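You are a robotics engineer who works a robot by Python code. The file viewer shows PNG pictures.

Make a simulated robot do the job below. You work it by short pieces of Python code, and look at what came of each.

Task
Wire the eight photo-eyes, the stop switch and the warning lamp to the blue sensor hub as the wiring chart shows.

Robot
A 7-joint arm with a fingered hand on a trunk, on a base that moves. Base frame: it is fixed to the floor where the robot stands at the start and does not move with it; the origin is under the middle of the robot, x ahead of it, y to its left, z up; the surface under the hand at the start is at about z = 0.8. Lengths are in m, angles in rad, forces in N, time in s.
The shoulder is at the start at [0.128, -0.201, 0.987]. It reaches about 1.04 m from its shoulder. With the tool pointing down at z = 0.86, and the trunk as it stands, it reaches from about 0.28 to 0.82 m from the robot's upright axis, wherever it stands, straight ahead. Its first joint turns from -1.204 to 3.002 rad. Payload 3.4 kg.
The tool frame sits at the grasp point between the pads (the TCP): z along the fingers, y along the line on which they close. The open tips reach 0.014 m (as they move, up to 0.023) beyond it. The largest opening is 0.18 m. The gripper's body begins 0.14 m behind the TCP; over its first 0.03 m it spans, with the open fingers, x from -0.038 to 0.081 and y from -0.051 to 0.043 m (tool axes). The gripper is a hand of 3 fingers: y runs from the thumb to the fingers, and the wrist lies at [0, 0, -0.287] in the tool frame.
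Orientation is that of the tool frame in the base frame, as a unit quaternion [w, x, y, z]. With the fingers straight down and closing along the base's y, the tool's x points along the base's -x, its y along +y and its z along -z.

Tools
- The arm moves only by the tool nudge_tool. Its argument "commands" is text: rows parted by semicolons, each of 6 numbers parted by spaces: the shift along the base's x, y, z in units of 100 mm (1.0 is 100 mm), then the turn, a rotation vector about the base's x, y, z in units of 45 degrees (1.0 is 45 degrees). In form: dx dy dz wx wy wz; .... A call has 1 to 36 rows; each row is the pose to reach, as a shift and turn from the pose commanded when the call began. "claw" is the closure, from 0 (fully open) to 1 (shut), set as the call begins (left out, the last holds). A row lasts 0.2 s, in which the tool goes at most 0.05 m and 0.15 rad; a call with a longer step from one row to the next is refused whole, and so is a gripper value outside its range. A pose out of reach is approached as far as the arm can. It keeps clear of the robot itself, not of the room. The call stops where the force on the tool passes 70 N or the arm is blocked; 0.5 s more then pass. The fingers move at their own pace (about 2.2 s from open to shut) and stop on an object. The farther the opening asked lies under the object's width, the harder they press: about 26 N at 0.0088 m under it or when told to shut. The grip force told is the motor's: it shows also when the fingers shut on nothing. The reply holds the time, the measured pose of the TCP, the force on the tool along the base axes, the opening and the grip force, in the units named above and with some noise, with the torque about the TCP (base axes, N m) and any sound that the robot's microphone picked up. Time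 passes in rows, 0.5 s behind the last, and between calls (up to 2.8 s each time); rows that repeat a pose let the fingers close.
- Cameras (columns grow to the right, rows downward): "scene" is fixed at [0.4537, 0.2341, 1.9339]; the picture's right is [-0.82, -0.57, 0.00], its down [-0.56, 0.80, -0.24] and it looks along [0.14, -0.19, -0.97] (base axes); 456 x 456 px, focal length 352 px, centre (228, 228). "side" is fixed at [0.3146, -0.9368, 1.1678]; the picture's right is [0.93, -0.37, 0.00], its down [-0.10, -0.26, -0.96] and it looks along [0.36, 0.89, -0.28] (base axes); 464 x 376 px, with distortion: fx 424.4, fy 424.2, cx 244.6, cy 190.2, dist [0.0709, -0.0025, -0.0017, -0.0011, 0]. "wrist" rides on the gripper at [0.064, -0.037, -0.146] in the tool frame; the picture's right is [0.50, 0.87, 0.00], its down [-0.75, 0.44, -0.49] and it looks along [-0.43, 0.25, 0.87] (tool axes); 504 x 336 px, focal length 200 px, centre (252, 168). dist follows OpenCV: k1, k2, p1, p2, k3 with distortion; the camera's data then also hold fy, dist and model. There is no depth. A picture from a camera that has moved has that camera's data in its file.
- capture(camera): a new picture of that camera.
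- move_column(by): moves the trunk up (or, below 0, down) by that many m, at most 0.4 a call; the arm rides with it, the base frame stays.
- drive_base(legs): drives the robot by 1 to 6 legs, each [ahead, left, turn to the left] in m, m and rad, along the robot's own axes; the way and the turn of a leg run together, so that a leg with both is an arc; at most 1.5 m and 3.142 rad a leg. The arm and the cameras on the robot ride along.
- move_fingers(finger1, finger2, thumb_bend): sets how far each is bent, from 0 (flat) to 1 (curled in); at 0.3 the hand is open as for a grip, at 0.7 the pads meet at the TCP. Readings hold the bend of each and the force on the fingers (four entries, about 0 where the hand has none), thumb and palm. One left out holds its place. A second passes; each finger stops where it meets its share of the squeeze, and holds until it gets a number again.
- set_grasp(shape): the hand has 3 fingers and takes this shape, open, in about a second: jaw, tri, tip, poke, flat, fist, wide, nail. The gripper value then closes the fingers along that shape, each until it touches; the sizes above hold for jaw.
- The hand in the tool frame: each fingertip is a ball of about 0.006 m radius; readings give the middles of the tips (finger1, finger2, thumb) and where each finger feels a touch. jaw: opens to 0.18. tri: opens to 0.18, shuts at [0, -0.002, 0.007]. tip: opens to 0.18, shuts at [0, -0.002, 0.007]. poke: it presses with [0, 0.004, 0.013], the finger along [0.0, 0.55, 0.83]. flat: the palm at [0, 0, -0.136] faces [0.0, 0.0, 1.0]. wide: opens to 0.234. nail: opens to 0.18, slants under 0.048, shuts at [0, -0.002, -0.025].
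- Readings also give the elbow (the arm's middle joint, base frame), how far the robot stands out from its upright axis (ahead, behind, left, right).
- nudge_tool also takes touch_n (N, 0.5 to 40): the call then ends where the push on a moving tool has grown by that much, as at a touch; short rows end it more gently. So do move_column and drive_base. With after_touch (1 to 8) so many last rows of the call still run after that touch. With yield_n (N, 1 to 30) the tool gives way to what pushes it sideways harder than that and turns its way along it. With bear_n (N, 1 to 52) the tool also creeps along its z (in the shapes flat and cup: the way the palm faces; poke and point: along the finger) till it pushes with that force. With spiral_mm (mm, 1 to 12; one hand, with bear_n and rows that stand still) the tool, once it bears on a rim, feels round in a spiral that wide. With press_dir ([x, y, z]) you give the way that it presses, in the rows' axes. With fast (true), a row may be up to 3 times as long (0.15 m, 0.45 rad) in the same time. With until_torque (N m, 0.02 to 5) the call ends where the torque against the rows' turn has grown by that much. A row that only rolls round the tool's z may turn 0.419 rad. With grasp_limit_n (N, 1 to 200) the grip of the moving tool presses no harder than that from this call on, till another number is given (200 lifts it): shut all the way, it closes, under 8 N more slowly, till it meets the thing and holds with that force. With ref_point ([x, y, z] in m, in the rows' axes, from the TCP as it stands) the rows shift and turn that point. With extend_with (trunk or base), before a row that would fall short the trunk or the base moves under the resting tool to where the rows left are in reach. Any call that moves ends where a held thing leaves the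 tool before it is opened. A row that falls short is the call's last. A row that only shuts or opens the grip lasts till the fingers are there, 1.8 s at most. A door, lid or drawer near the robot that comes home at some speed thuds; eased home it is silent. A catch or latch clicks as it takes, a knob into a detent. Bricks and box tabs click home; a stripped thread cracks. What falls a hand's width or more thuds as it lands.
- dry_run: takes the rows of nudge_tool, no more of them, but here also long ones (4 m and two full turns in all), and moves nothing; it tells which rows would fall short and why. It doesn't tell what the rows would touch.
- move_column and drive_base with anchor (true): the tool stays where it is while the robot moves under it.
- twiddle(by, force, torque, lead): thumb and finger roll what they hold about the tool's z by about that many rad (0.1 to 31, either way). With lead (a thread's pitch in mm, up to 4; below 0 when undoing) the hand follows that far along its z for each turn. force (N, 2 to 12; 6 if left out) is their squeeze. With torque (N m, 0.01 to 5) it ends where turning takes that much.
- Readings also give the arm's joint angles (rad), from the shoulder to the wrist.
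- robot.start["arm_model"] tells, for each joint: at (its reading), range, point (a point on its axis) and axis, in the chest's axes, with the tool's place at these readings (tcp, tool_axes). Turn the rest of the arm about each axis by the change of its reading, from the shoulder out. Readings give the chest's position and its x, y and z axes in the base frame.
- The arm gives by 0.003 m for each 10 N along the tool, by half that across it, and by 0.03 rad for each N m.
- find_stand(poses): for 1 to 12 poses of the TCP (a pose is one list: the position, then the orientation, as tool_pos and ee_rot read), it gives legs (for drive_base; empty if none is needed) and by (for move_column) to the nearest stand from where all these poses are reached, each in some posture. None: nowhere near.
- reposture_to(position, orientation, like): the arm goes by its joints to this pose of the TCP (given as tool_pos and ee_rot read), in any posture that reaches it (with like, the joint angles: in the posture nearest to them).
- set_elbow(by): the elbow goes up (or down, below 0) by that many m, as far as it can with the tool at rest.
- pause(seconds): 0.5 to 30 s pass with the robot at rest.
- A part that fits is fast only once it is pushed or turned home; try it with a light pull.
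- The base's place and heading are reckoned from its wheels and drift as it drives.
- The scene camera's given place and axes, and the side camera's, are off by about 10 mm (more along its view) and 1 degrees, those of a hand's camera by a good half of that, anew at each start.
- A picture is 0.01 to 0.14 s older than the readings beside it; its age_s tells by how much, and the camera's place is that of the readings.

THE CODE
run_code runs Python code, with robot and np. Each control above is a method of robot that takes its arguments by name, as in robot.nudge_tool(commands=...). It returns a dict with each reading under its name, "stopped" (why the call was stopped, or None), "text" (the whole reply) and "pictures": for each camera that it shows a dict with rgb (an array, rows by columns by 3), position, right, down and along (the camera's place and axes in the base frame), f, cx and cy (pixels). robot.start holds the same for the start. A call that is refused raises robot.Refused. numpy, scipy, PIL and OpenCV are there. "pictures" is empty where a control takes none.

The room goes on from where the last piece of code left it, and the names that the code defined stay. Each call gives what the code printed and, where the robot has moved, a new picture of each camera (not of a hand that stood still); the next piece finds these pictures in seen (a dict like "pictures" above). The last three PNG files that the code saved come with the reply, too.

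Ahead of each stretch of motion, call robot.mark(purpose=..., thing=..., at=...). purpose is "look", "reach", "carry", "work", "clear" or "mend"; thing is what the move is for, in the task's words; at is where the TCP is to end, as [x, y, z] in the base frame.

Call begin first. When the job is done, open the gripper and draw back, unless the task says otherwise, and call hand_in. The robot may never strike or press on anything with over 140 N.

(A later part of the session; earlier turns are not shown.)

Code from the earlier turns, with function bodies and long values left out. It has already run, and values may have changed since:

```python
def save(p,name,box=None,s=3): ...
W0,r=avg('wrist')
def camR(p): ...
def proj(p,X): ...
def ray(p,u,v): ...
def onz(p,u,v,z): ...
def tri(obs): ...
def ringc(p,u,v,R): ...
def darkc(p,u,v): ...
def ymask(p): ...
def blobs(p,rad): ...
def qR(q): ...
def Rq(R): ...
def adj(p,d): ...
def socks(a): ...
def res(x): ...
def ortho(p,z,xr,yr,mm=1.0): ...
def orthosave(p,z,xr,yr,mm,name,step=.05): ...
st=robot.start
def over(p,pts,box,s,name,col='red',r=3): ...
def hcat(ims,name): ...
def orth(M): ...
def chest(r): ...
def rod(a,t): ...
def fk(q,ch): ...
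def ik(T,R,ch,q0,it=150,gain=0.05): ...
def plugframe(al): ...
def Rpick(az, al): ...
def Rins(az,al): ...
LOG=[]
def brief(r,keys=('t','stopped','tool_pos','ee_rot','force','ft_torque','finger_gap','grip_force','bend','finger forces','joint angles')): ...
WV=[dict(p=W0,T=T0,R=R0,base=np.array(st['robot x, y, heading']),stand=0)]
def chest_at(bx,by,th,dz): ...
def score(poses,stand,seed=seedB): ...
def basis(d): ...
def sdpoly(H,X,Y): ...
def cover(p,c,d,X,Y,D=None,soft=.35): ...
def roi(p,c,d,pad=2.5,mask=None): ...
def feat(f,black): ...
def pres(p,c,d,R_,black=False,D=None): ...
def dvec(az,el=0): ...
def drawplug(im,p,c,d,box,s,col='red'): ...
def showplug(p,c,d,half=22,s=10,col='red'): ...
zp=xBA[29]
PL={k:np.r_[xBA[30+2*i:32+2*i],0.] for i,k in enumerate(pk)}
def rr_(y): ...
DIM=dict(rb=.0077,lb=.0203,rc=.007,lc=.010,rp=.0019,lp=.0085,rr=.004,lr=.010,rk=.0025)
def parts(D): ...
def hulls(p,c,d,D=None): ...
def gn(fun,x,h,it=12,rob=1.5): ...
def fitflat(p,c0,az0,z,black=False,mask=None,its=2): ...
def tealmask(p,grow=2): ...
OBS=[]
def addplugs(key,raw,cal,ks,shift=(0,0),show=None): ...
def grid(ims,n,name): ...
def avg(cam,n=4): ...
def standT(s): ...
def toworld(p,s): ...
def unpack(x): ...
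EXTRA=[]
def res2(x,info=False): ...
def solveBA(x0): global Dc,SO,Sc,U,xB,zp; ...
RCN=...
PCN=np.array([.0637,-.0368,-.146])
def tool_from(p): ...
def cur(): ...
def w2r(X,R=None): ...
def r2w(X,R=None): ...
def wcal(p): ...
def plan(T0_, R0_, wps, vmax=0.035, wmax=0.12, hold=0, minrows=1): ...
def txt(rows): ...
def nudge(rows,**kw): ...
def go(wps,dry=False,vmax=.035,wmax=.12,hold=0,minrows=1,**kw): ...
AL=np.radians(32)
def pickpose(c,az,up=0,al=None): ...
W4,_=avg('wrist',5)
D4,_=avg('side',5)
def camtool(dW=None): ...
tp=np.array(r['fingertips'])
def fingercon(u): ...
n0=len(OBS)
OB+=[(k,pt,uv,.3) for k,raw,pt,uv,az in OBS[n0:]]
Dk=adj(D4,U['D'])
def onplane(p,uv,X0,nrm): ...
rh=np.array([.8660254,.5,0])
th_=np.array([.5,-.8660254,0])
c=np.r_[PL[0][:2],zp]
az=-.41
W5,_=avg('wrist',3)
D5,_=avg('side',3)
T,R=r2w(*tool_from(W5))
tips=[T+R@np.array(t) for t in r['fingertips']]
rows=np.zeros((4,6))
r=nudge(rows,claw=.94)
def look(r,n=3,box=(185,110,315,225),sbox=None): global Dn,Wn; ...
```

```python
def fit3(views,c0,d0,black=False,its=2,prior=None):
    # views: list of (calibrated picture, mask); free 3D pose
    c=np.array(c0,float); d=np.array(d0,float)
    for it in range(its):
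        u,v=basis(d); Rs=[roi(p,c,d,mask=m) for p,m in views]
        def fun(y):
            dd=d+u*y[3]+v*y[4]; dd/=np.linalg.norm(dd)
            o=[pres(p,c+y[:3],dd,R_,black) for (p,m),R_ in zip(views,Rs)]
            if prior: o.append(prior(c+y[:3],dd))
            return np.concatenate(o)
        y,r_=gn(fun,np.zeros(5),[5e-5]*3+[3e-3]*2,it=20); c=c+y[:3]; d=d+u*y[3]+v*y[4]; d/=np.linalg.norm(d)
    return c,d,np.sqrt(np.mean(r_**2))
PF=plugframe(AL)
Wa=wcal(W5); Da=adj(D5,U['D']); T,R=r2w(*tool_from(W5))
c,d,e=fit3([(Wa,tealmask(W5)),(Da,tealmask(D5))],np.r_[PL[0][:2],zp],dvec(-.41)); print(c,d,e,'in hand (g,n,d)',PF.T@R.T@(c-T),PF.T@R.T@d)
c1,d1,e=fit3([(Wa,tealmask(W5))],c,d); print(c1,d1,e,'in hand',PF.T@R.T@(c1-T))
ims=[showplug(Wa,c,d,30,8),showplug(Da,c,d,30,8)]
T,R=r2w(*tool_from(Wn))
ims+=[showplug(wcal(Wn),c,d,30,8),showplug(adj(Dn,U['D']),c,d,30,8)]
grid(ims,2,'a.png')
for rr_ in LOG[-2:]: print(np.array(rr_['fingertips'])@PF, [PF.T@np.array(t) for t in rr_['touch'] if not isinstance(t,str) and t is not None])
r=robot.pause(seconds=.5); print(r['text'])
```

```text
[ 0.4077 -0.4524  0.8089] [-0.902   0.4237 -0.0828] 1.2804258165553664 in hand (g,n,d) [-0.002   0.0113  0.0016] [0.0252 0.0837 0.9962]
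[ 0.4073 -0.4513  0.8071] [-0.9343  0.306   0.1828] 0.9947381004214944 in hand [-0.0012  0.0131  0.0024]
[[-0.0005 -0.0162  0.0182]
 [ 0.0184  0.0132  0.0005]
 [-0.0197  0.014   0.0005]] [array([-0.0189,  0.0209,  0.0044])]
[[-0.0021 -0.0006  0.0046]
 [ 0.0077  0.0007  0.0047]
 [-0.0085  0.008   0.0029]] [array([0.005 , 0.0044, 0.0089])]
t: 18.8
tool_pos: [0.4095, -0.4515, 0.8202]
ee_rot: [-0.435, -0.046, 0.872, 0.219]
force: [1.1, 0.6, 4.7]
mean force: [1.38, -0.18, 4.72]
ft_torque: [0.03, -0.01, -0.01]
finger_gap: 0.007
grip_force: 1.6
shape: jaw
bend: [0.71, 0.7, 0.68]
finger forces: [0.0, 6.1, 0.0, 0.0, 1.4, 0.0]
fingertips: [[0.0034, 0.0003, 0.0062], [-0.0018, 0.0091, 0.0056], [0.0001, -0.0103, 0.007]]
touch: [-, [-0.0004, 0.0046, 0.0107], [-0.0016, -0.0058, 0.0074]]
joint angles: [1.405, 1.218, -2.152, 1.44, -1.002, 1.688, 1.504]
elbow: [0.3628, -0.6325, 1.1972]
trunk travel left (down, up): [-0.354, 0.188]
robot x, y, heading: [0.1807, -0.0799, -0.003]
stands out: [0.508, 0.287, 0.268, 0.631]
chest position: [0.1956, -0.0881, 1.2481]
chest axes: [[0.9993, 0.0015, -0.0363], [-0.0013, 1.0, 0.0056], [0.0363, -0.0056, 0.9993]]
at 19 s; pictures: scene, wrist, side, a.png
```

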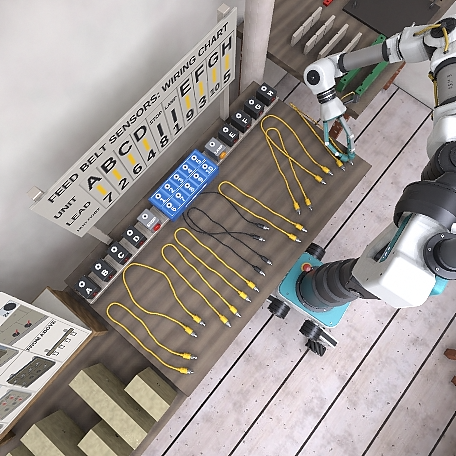

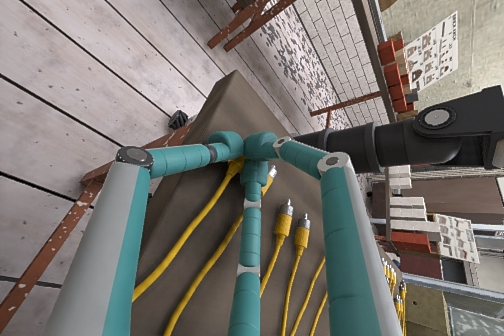

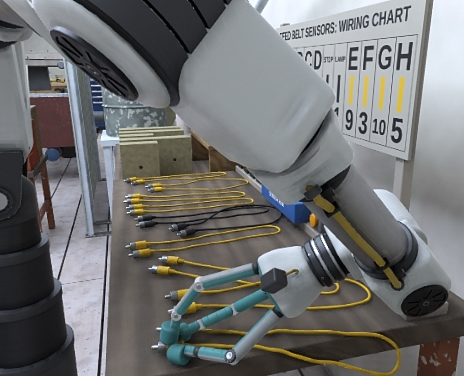

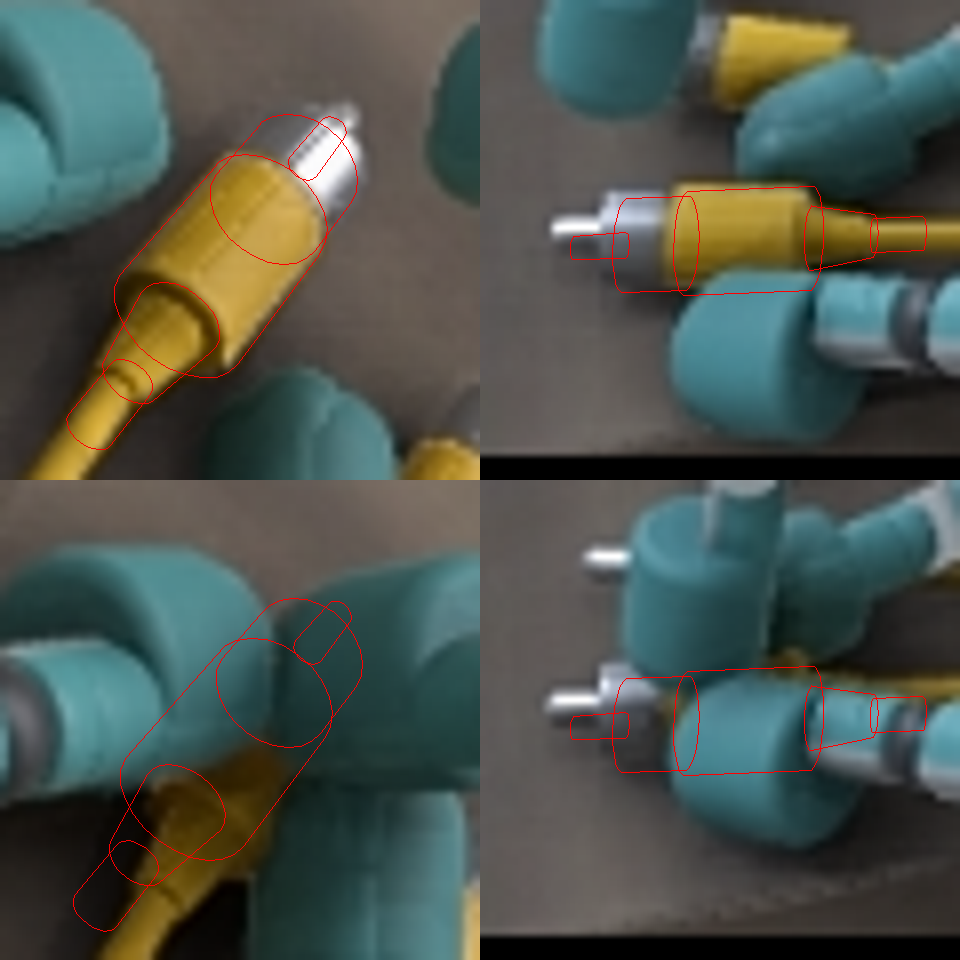

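```python
robot.mark(purpose='mend',thing='plug of the yellow lead for photo-eye H',at=[.41,-.451,.845])
T,R=r2w(*cur())
r=go([(T+[0,0,.012],R)],vmax=.005); print(r['text'])
print(look(r,sbox=(140,285,260,375)))
```

```text
rows 4 miss mm [-0.8 -0.8 -5.2] deg [-0.09 -0.17 -0.14]
t: 20.2
tool_pos: [0.4087, -0.4538, 0.8272]
ee_rot: [-0.434, -0.046, 0.873, 0.218]
force: [-0.6, 0.7, 0.4]
ft_torque: [-0.02, -0.02, 0.0]
finger_gap: 0.0103
grip_force: 0.0
shape: jaw
bend: [0.67, 0.68, 0.68]
finger forces: [0.1, 0.0, 0.0, 0.0, 0.0, 0.0]
fingertips: [[0.0097, 0.0064, 0.0078], [-0.01, 0.0056, 0.0074], [0.0005, -0.012, 0.0067]]
joint angles: [1.415, 1.23, -2.145, 1.452, -1.009, 1.7, 1.515]
elbow: [0.3619, -0.6349, 1.1986]
joints allow a turn about the tool's z of: [1.571, -4.538]
trunk travel left (down, up): [-0.354, 0.189]
robot x, y, heading: [0.1807, -0.0799, -0.003]
stands out: [0.508, 0.287, 0.268, 0.633]
chest position: [0.1957, -0.0885, 1.248]
chest axes: [[0.9993, 0.0014, -0.0365], [-0.0012, 1.0, 0.006], [0.0365, -0.0059, 0.9993]]
stopped in row 4: the held thing left the tool; the commanded pose is now the measured one
(array([ 0.4104, -0.4524,  0.8284]), array([[-0.6199,  0.1067, -0.7774],
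       [-0.2707,  0.9008,  0.3395],
       [ 0.7365,  0.4209, -0.5295]]))
at 20 s; pictures: scene, wrist, side, a.png, b.png
```

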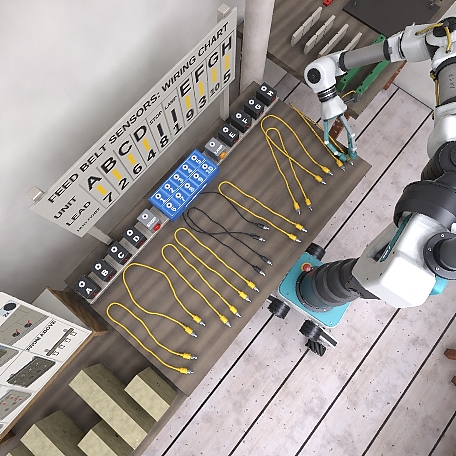

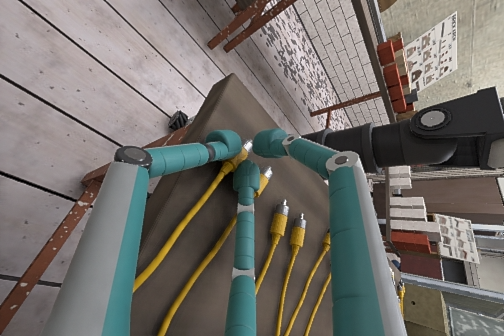

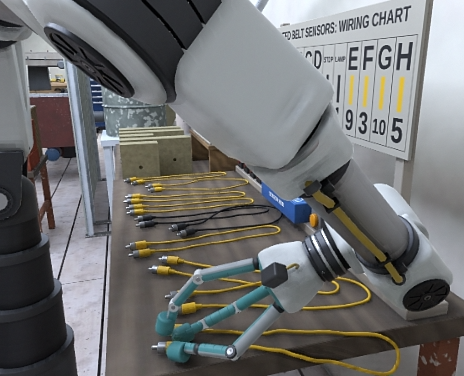

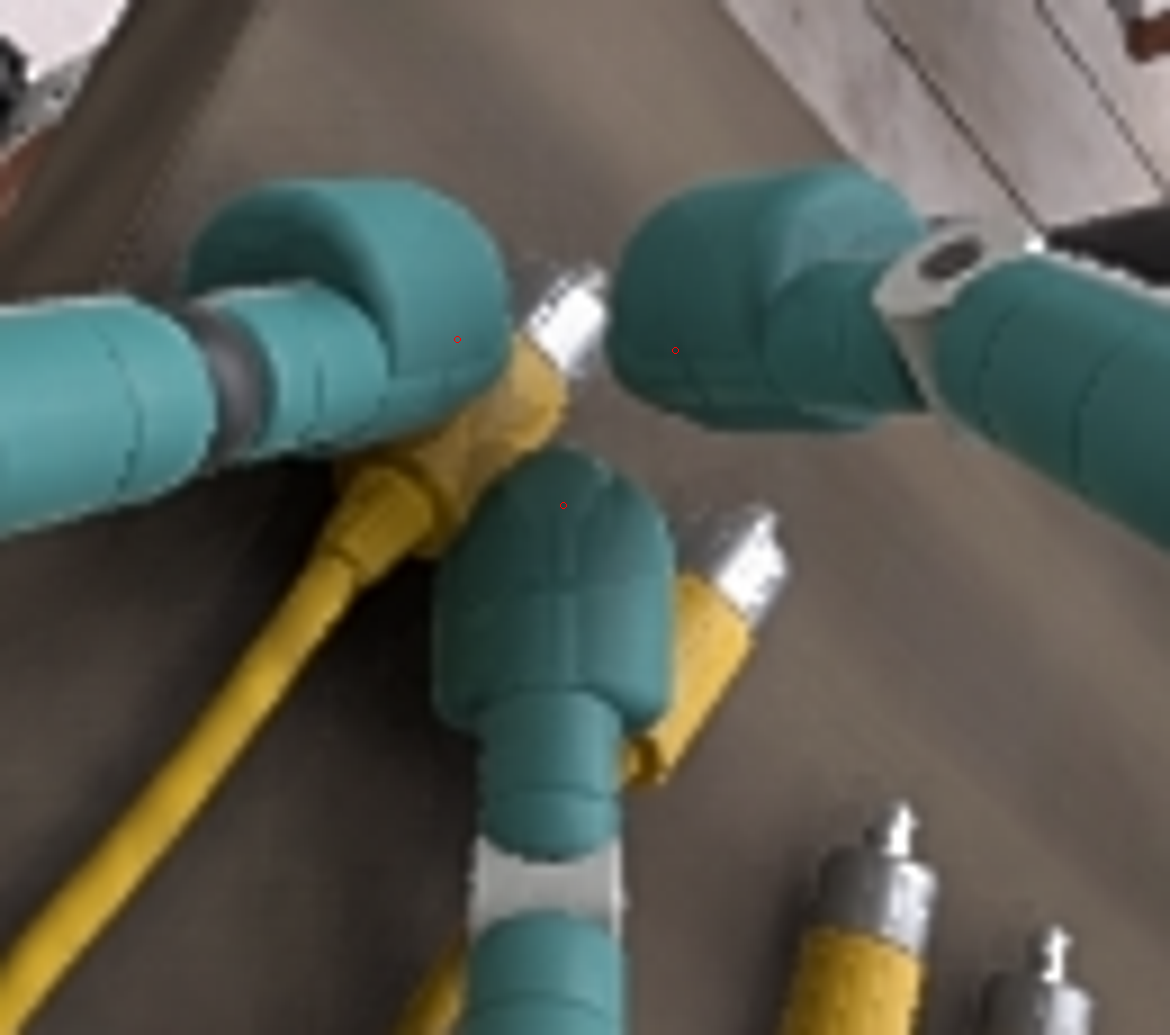

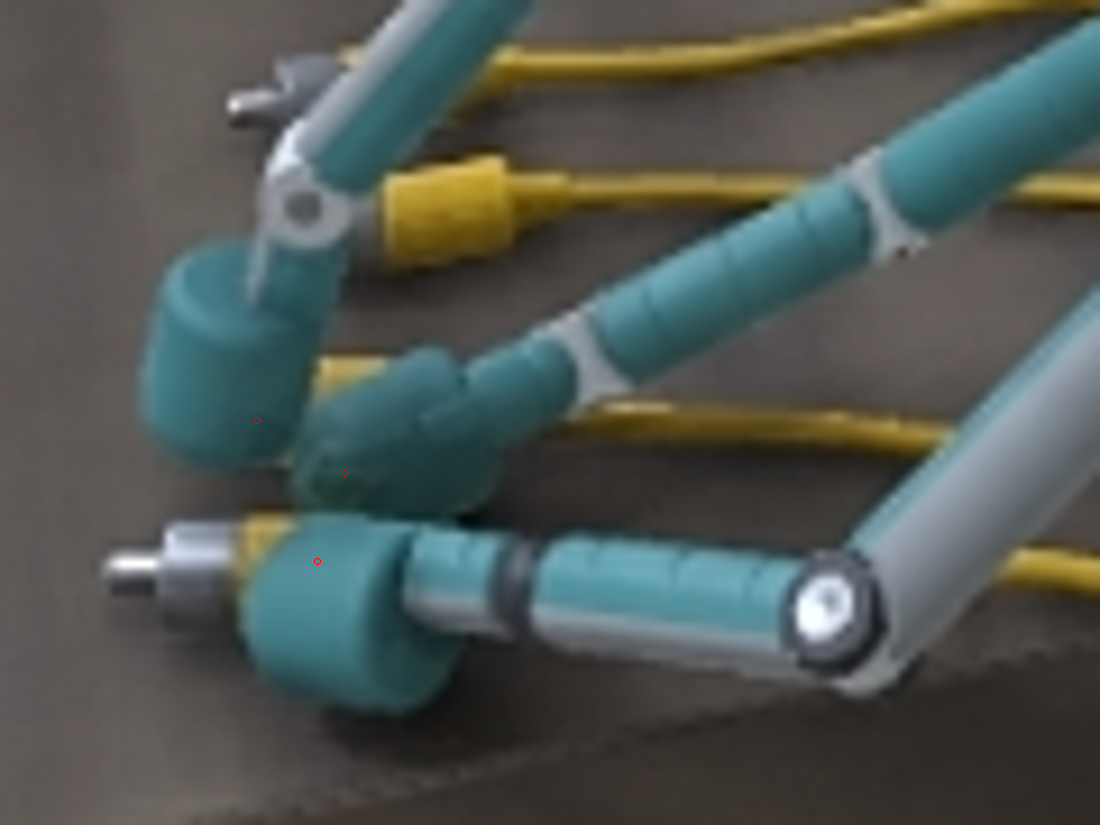

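```python
AL=np.radians(48); PH=np.radians(6)
def plugframe(al,ph=None):
    ph=PH if ph is None else ph
    m=np.array([-np.cos(al),0,np.sin(al)]); d=np.array([np.sin(al),0,np.cos(al)]); y=np.array([0,1.,0])
    return np.c_[y*np.cos(ph)+m*np.sin(ph), m*np.cos(ph)-y*np.sin(ph), d]
PF=plugframe(AL)
CG=np.array([0,-.0114,.007])+PF[:,2]*.001   # body's middle in the tool frame before closing
def pickpose(c,az,up=0):
    R=Rpick(az,AL); return np.array(c)-R@CG+[0,0,up],R
c=np.array([.4075,-.4505,zp]); az=-.36
wp=[(r2w(cur()[0])+[0,0,.012],r2w(*cur())[1]),pickpose(c,az,.024)]
go(wp,dry=True)
r=go(wp,vmax=.015,wmax=.11); brief(r)
r=robot.move_fingers(finger1=.70,finger2=.70,thumb_bend=.61); LOG.append(r); print(r['text'])
print(look(r,sbox=(140,285,260,375)))
```

```text
7 every row is in reach
fingertips at the last pose, as now bent (base frame): [[0.405, -0.433, 0.839], [0.42, -0.438, 0.826], [0.406, -0.452, 0.831]]
rows 7 miss mm [ 0.3  0.3 -1.8] deg [0.19 0.01 0.21]
t=22.1; stopped=None; tool_pos=[0.4142, -0.443, 0.837]; ee_rot=[-0.344, 0.148, 0.92, 0.113]; force=[-0.5, 0.8, -0.3]; ft_torque=[0.04, 0.0, -0.01]; finger_gap=0.0103; grip_force=0.2; bend=[0.67, 0.68, 0.68]; finger forces=[0.1, 0.0, 0.1, 0.0, 0.0, 0.0]; joint angles=[1.529, 1.41, -2.091, 1.721, -1.171, 1.545, 2.077]
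t: 23.0
tool_pos: [0.414, -0.4431, 0.8371]
ee_rot: [-0.345, 0.147, 0.92, 0.113]
force: [0.1, -0.2, -0.7]
mean force: [-0.2, 0.28, 0.16]
ft_torque: [0.01, 0.03, -0.02]
finger_gap: 0.0157
grip_force: 0.0
shape: fingers
bend: [0.7, 0.7, 0.61]
finger forces: [0.1, 0.0, 0.0, 0.0, 0.0, 0.0]
fingertips: [[0.0057, 0.0049, 0.0083], [-0.0061, 0.0026, 0.008], [-0.0002, -0.026, 0.0078]]
joint angles: [1.529, 1.41, -2.091, 1.721, -1.171, 1.545, 2.075]
elbow: [0.302, -0.6577, 1.2224]
trunk travel left (down, up): [-0.354, 0.189]
robot x, y, heading: [0.1807, -0.0799, -0.003]
stands out: [0.461, 0.288, 0.268, 0.651]
chest position: [0.1952, -0.0886, 1.248]
chest axes: [[0.9994, 0.0014, -0.036], [-0.0012, 1.0, 0.0061], [0.036, -0.006, 0.9993]]
(array([ 0.4168, -0.4421,  0.8372]), array([[-0.7205,  0.3462, -0.6009],
       [ 0.1899,  0.9318,  0.3092],
       [ 0.667 ,  0.1087, -0.7371]]))
at 23 s; pictures: scene, wrist, side, a.png, b.png
```

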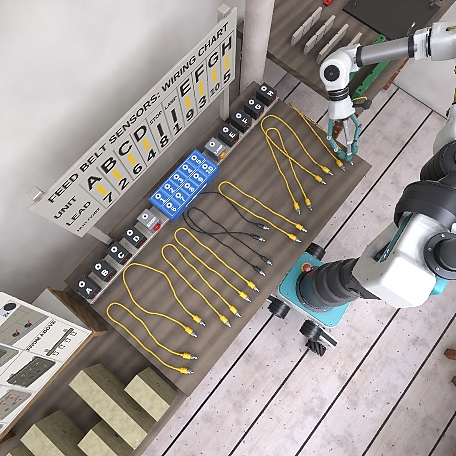

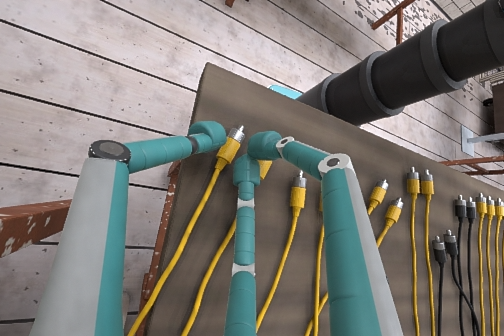

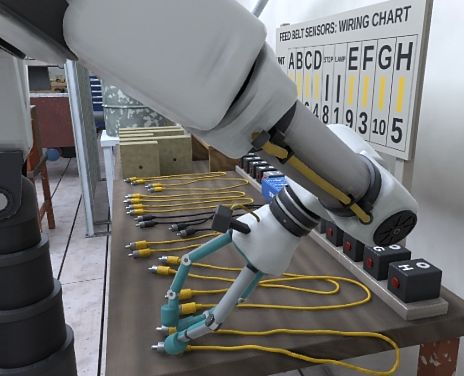

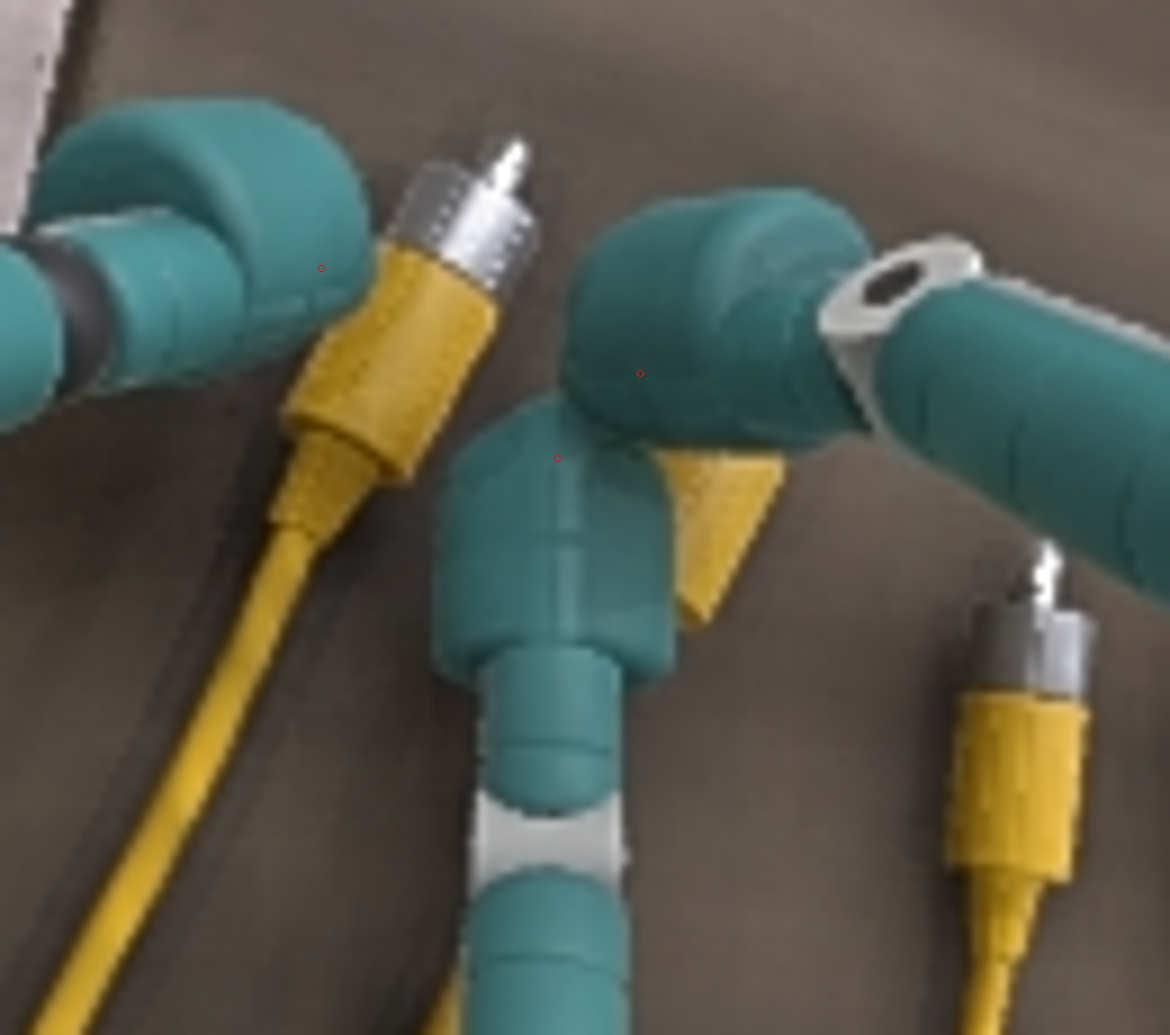

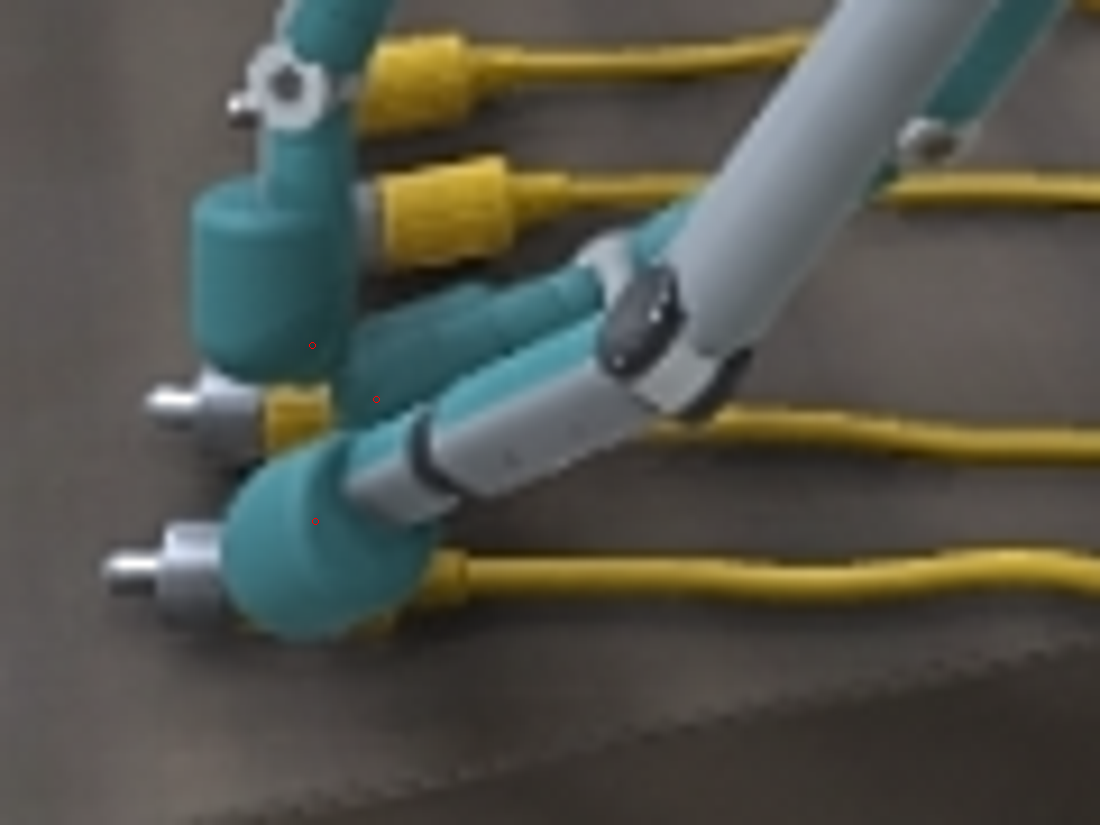

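```python
W6=Wn; Wa=wcal(W6); mk=tealmask(W6)
ks=[0,2,5]; x0s=[fitflat(Wa,PL[k][:2] if k else [.4075,-.4505],PL[k][2],zp,mask=mk)[0] for k in ks]; print(x0s)
ROIs=[roi(Wa,np.r_[x_[:2],zp],dvec(x_[2]),mask=mk) for x_ in x0s]
keys=['rb','lb','rc','lc','lp','rr','lr','rp']
def rr_(y):
    D=dict(DIM); D.update(zip(keys,y[:8]))
    return np.concatenate([pres(Wa,np.r_[y[8+3*i:10+3*i],zp],dvec(y[10+3*i]),ROIs[i],False,D) for i in range(3)])
y,_=gn(rr_,np.r_[[DIM[k] for k in keys],np.ravel(x0s)],[5e-5]*8+[5e-5,5e-5,3e-3]*3,it=20)
print(dict(zip(keys,np.round(y[:8]*1000,2))),y[8:].reshape(3,3)); DIM.update(zip(keys,y[:8]))
hcat([showplug(Wa,np.r_[y[8+3*i:10+3*i],zp],dvec(y[10+3*i]),30,9) for i in range(3)],'a.png')
print(PL[2],PL[5])
```

```text
[array([ 0.4068, -0.4497, -0.4254]), array([ 0.4447, -0.3653, -0.1262]), array([ 0.4584, -0.1921, -0.6747])]
{'rb': np.float64(8.06), 'lb': np.float64(20.23), 'rc': np.float64(6.28), 'lc': np.float64(11.8), 'lp': np.float64(8.17), 'rr': np.float64(4.69), 'lr': np.float64(11.92), 'rp': np.float64(2.24)} [[ 0.4068 -0.4499 -0.423 ]
 [ 0.4446 -0.3652 -0.1192]
 [ 0.4583 -0.1917 -0.676 ]]
[ 0.4441 -0.3639 -0.124 ] [ 0.4582 -0.1927 -0.6513]
at 23 s; pictures: a.png
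```

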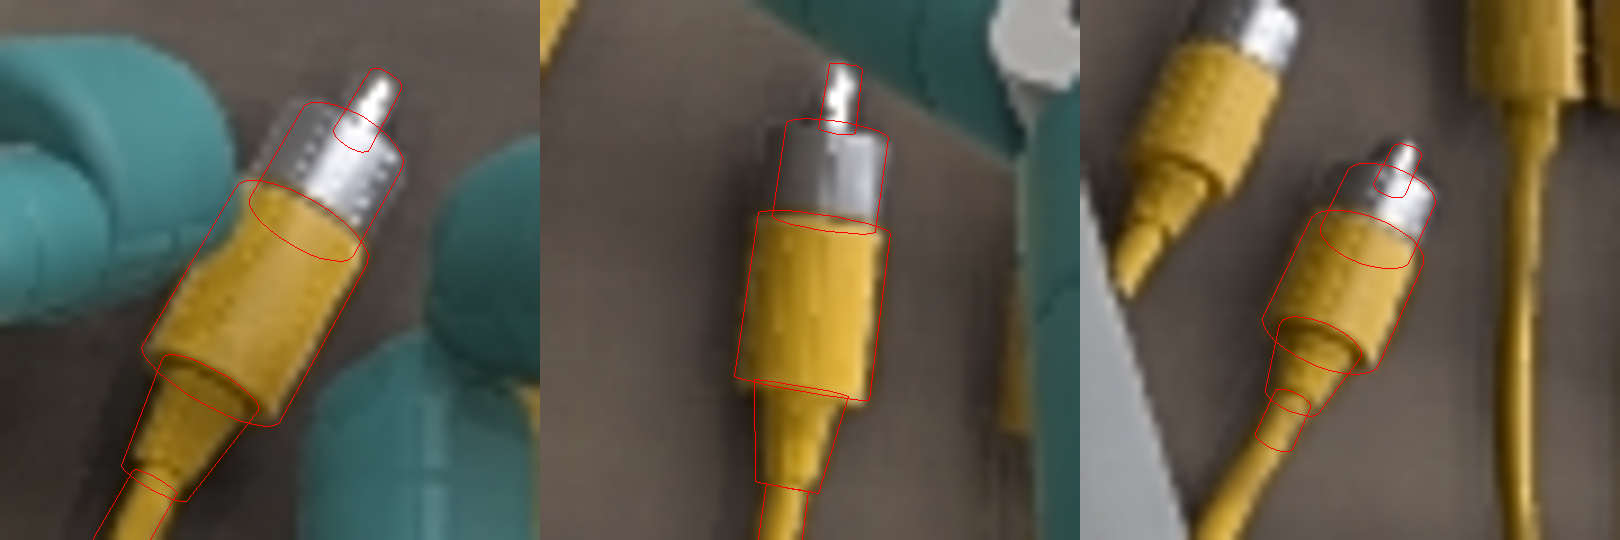

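```python
DIM.update(rc=.0068,lc=.0113,rp=.002,rb=.0079)
c=np.r_[y[8:10],zp]; az=-.425
robot.mark(purpose='reach',thing='plug of the yellow lead for photo-eye H',at=pickpose(c,az)[0].tolist())
r=go([pickpose(c,az,.012),pickpose(c,az,-.003)],vmax=.004,touch_n=1.5); print(r['text'])
T,R=r2w(*cur()); print('T',T,'plug in hand',R.T@(c-T),'tip heights',[(T+R@np.array(t))[2].round(4) for t in r['fingertips']])
look(r)
```

```text
rows 8 miss mm [ 1.1 -0.2  5.2] deg [-0.1  -0.06 -0.15]
t: 25.2
tool_pos: [0.4154, -0.4445, 0.8159]
ee_rot: [-0.339, 0.181, 0.915, 0.123]
force: [0.0, 0.7, -0.9]
ft_torque: [-0.04, 0.0, -0.01]
finger_gap: 0.017
grip_force: 0.0
shape: fingers
bend: [0.7, 0.7, 0.6]
finger forces: [0.1, 0.0, 0.0, 0.0, 0.0, 0.0]
fingertips: [[0.0061, 0.0035, 0.009], [-0.0054, 0.0031, 0.0071], [0.0, -0.0279, 0.007]]
joint angles: [1.482, 1.412, -2.098, 1.688, -1.147, 1.478, 2.08]
elbow: [0.3014, -0.6554, 1.2194]
joints allow a turn about the tool's z of: [0.873, -5.061]
trunk travel left (down, up): [-0.354, 0.188]
robot x, y, heading: [0.1806, -0.0799, -0.003]
stands out: [0.452, 0.288, 0.268, 0.65]
chest position: [0.195, -0.0885, 1.248]
chest axes: [[0.9994, 0.0014, -0.0359], [-0.0012, 1.0, 0.006], [0.0359, -0.006, 0.9993]]
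stopped in row 8: the force on the tool changed by as much as was asked; the commanded pose now lies on the row's line, as far along as the tool got
T [ 0.4176 -0.4426  0.8171] plug in hand [ 0.0001 -0.0119  0.01  ] tip heights [np.float64(0.8149), np.float64(0.8086), np.float64(0.809)]
at 25 s; pictures: scene, wrist, side, a.png
```

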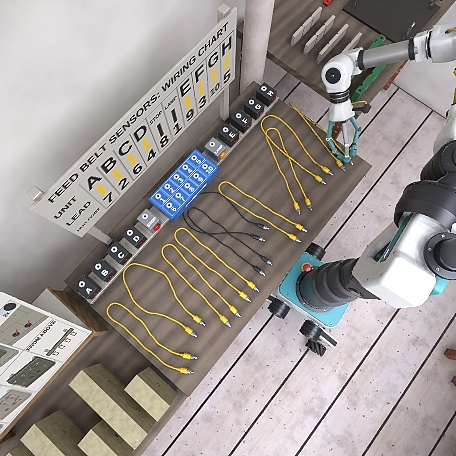

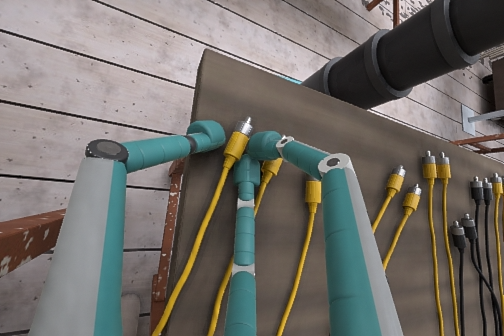

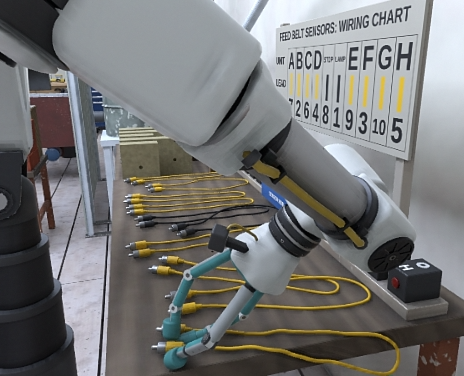

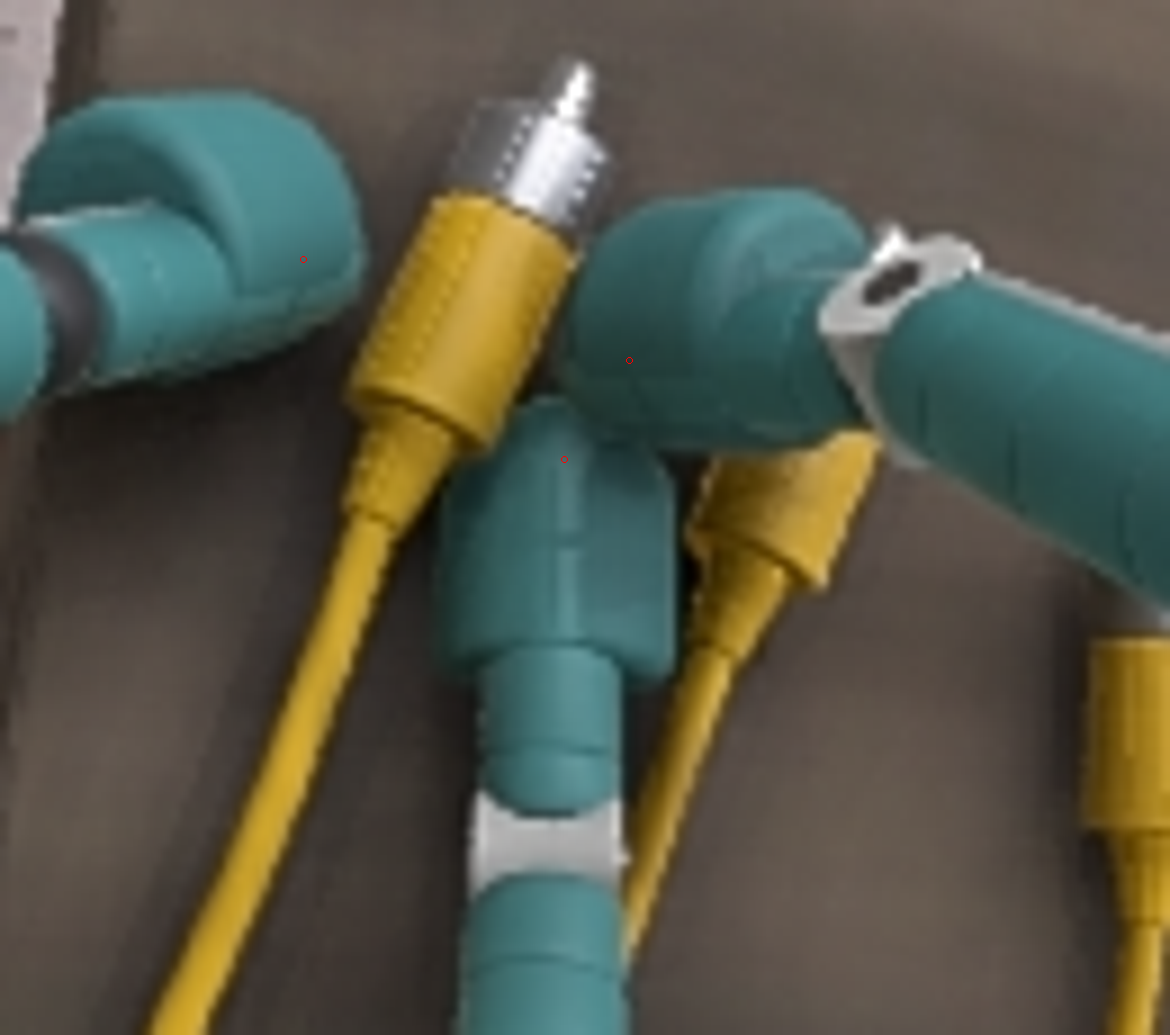

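```python
r=nudge(np.array([[-.0005,.0002,-.002,0,0,0]])); brief(r); print(r.get('touch'),cur()[0])
r=robot.move_fingers(thumb_bend=.78); LOG.append(r); print(r['text'])
print(look(r,sbox=(140,285,260,375)))
```

```text
t=25.7; stopped=None; tool_pos=[0.415, -0.4436, 0.816]; ee_rot=[-0.339, 0.181, 0.915, 0.124]; force=[1.4, -1.0, 4.5]; ft_torque=[-0.09, 0.08, 0.02]; finger_gap=0.0158; grip_force=2.6; bend=[0.7, 0.7, 0.61]; finger forces=[0.0, 1.4, 0.0, 0.1, 3.5, 0.0]; joint angles=[1.48, 1.414, -2.098, 1.689, -1.148, 1.477, 2.079]
[None, [-0.0115, 0.0054, 0.008], [-0.0037, -0.0279, 0.0134]] [ 0.4146 -0.4439  0.8157]
t: 26.8
tool_pos: [0.4147, -0.4431, 0.816]
ee_rot: [-0.34, 0.18, 0.915, 0.124]
force: [0.4, 0.5, 4.5]
mean force: [-0.26, -1.0, 4.6]
ft_torque: [0.03, 0.04, -0.01]
finger_gap: 0.0085
grip_force: 8.4
shape: fingers
bend: [0.7, 0.7, 0.65]
finger forces: [2.3, 7.8, 0.0, 0.1, 6.5, 0.0]
fingertips: [[0.0052, 0.0033, 0.0055], [-0.0053, 0.004, 0.0066], [-0.0001, -0.0191, 0.0075]]
touch: [[0.0045, -0.0007, 0.0095], [-0.0102, 0.0025, 0.0068], [-0.0011, -0.0166, 0.0105]]
joint angles: [1.48, 1.412, -2.098, 1.688, -1.147, 1.477, 2.079]
elbow: [0.3015, -0.6566, 1.2186]
trunk travel left (down, up): [-0.354, 0.188]
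robot x, y, heading: [0.1807, -0.0799, -0.003]
stands out: [0.451, 0.288, 0.268, 0.65]
chest position: [0.1941, -0.087, 1.2471]
chest axes: [[0.9994, 0.0015, -0.0357], [-0.0013, 1.0, 0.0057], [0.0357, -0.0057, 0.9993]]
(array([ 0.4159, -0.4426,  0.8157]), array([[-0.7052,  0.4122, -0.5768],
       [ 0.2455,  0.9052,  0.3468],
       [ 0.6651,  0.103 , -0.7396]]))
at 27 s; pictures: scene, wrist, side, a.png, b.png
```

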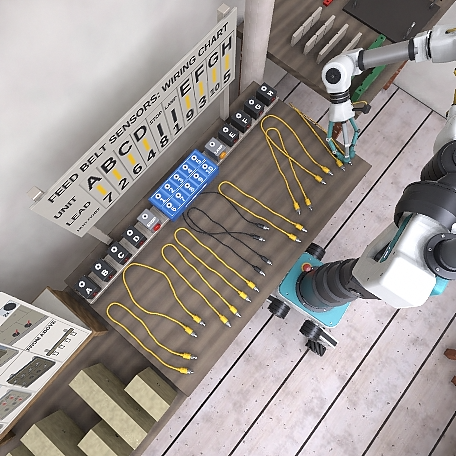

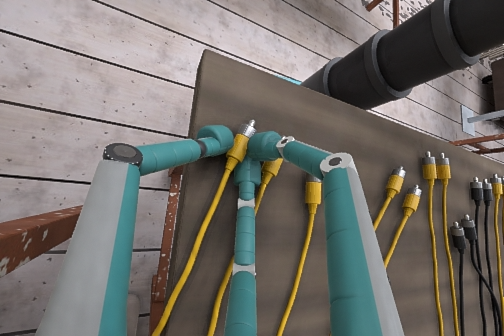

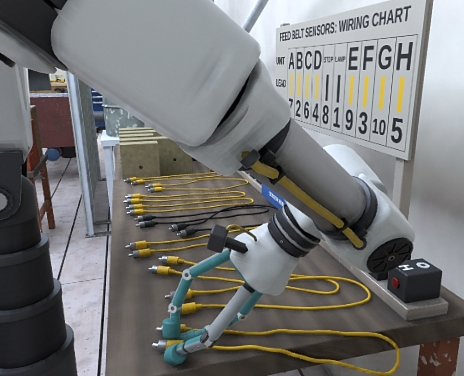

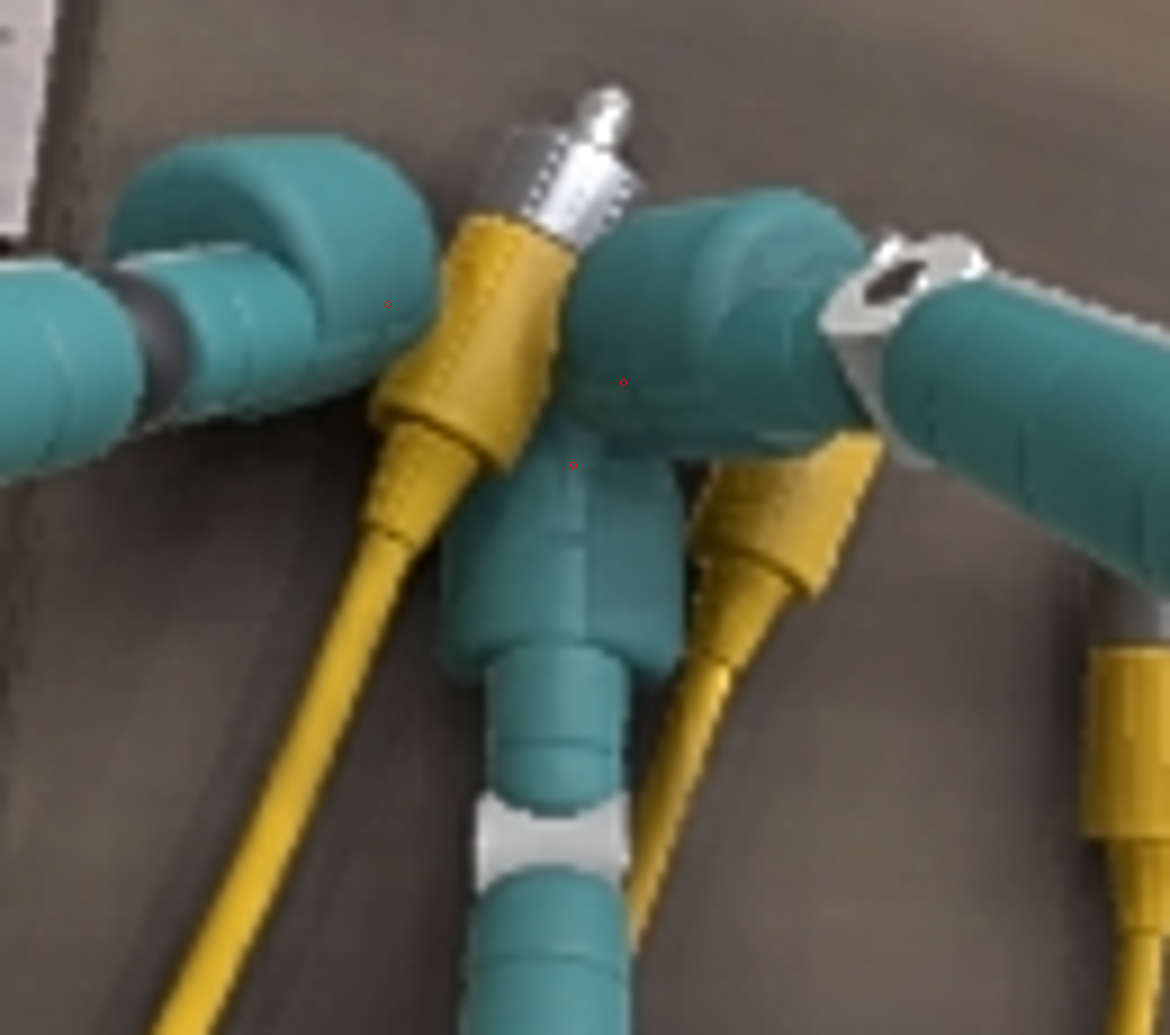

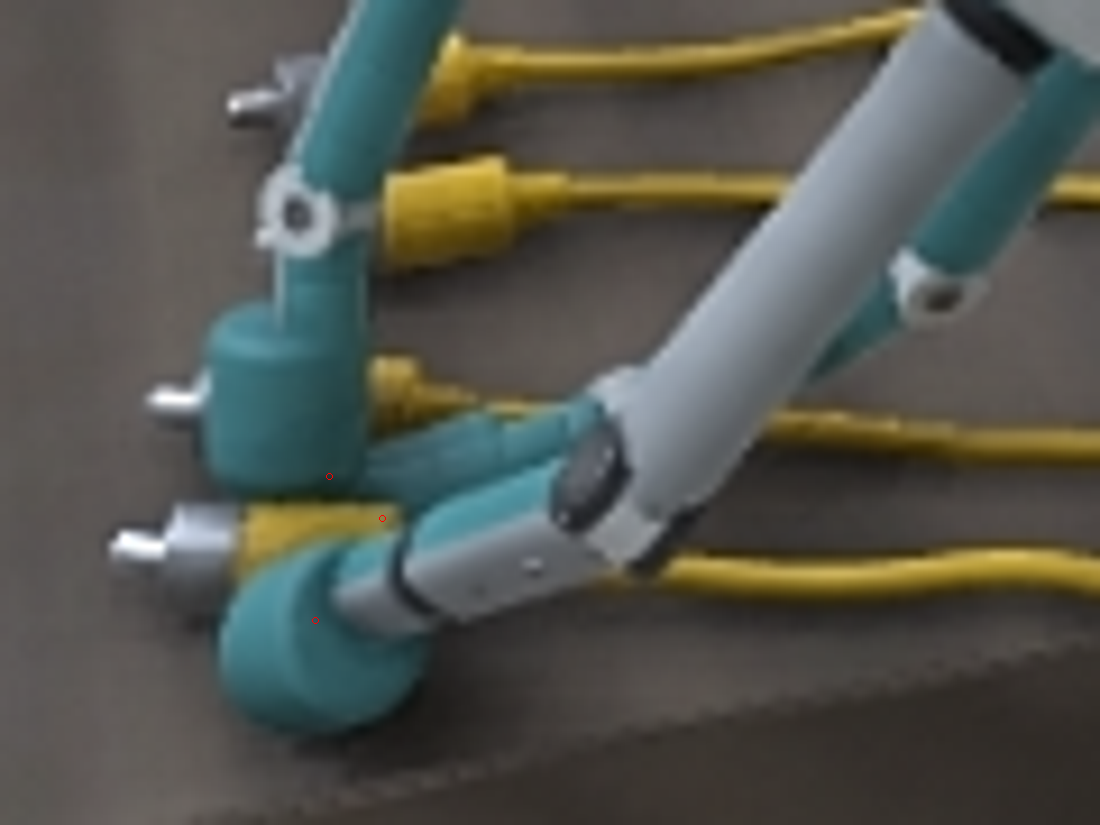

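```python
robot.mark(purpose='carry',thing='plug of the yellow lead for photo-eye H',at=[.77,-.46,.89])
T,R=r2w(*cur())
r=go([(T+[0,0,.01],R),(T+[.01,0,.04],R)],vmax=.01); print(r['text'])
print(look(r,sbox=(140,255,300,375)))
```

```text
rows 6 miss mm [ -6.4   1.8 -10.6] deg [ 0.04 -0.01 -0.06]
t: 28.4
tool_pos: [0.4184, -0.4429, 0.8437]
ee_rot: [-0.339, 0.181, 0.915, 0.124]
force: [0.1, 0.3, -1.0]
ft_torque: [0.04, -0.05, 0.01]
finger_gap: 0.0
grip_force: 0.1
shape: fingers
bend: [0.69, 0.7, 0.68]
finger forces: [0.1, 0.1, 0.0, 0.0, 0.1, 0.0]
fingertips: [[0.0075, 0.004, 0.0081], [-0.0052, 0.0032, 0.0076], [0.0, -0.01, 0.0072]]
joint angles: [1.511, 1.442, -2.051, 1.721, -1.148, 1.545, 2.117]
elbow: [0.29, -0.6595, 1.2274]
joints allow a turn about the tool's z of: [0.873, -5.061]
trunk travel left (down, up): [-0.354, 0.188]
robot x, y, heading: [0.1807, -0.0799, -0.003]
stands out: [0.456, 0.288, 0.268, 0.652]
chest position: [0.195, -0.0878, 1.2473]
chest axes: [[0.9994, 0.0014, -0.036], [-0.0012, 1.0, 0.0062], [0.036, -0.0061, 0.9993]]
stopped in row 6: the held thing left the tool; the commanded pose is now the measured one
(array([ 0.4195, -0.4408,  0.8452]), array([[-0.7052,  0.4131, -0.5763],
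       [ 0.2457,  0.9047,  0.3479],
       [ 0.6651,  0.1037, -0.7395]]))
at 28 s; pictures: scene, wrist, side, a.png, b.png
```

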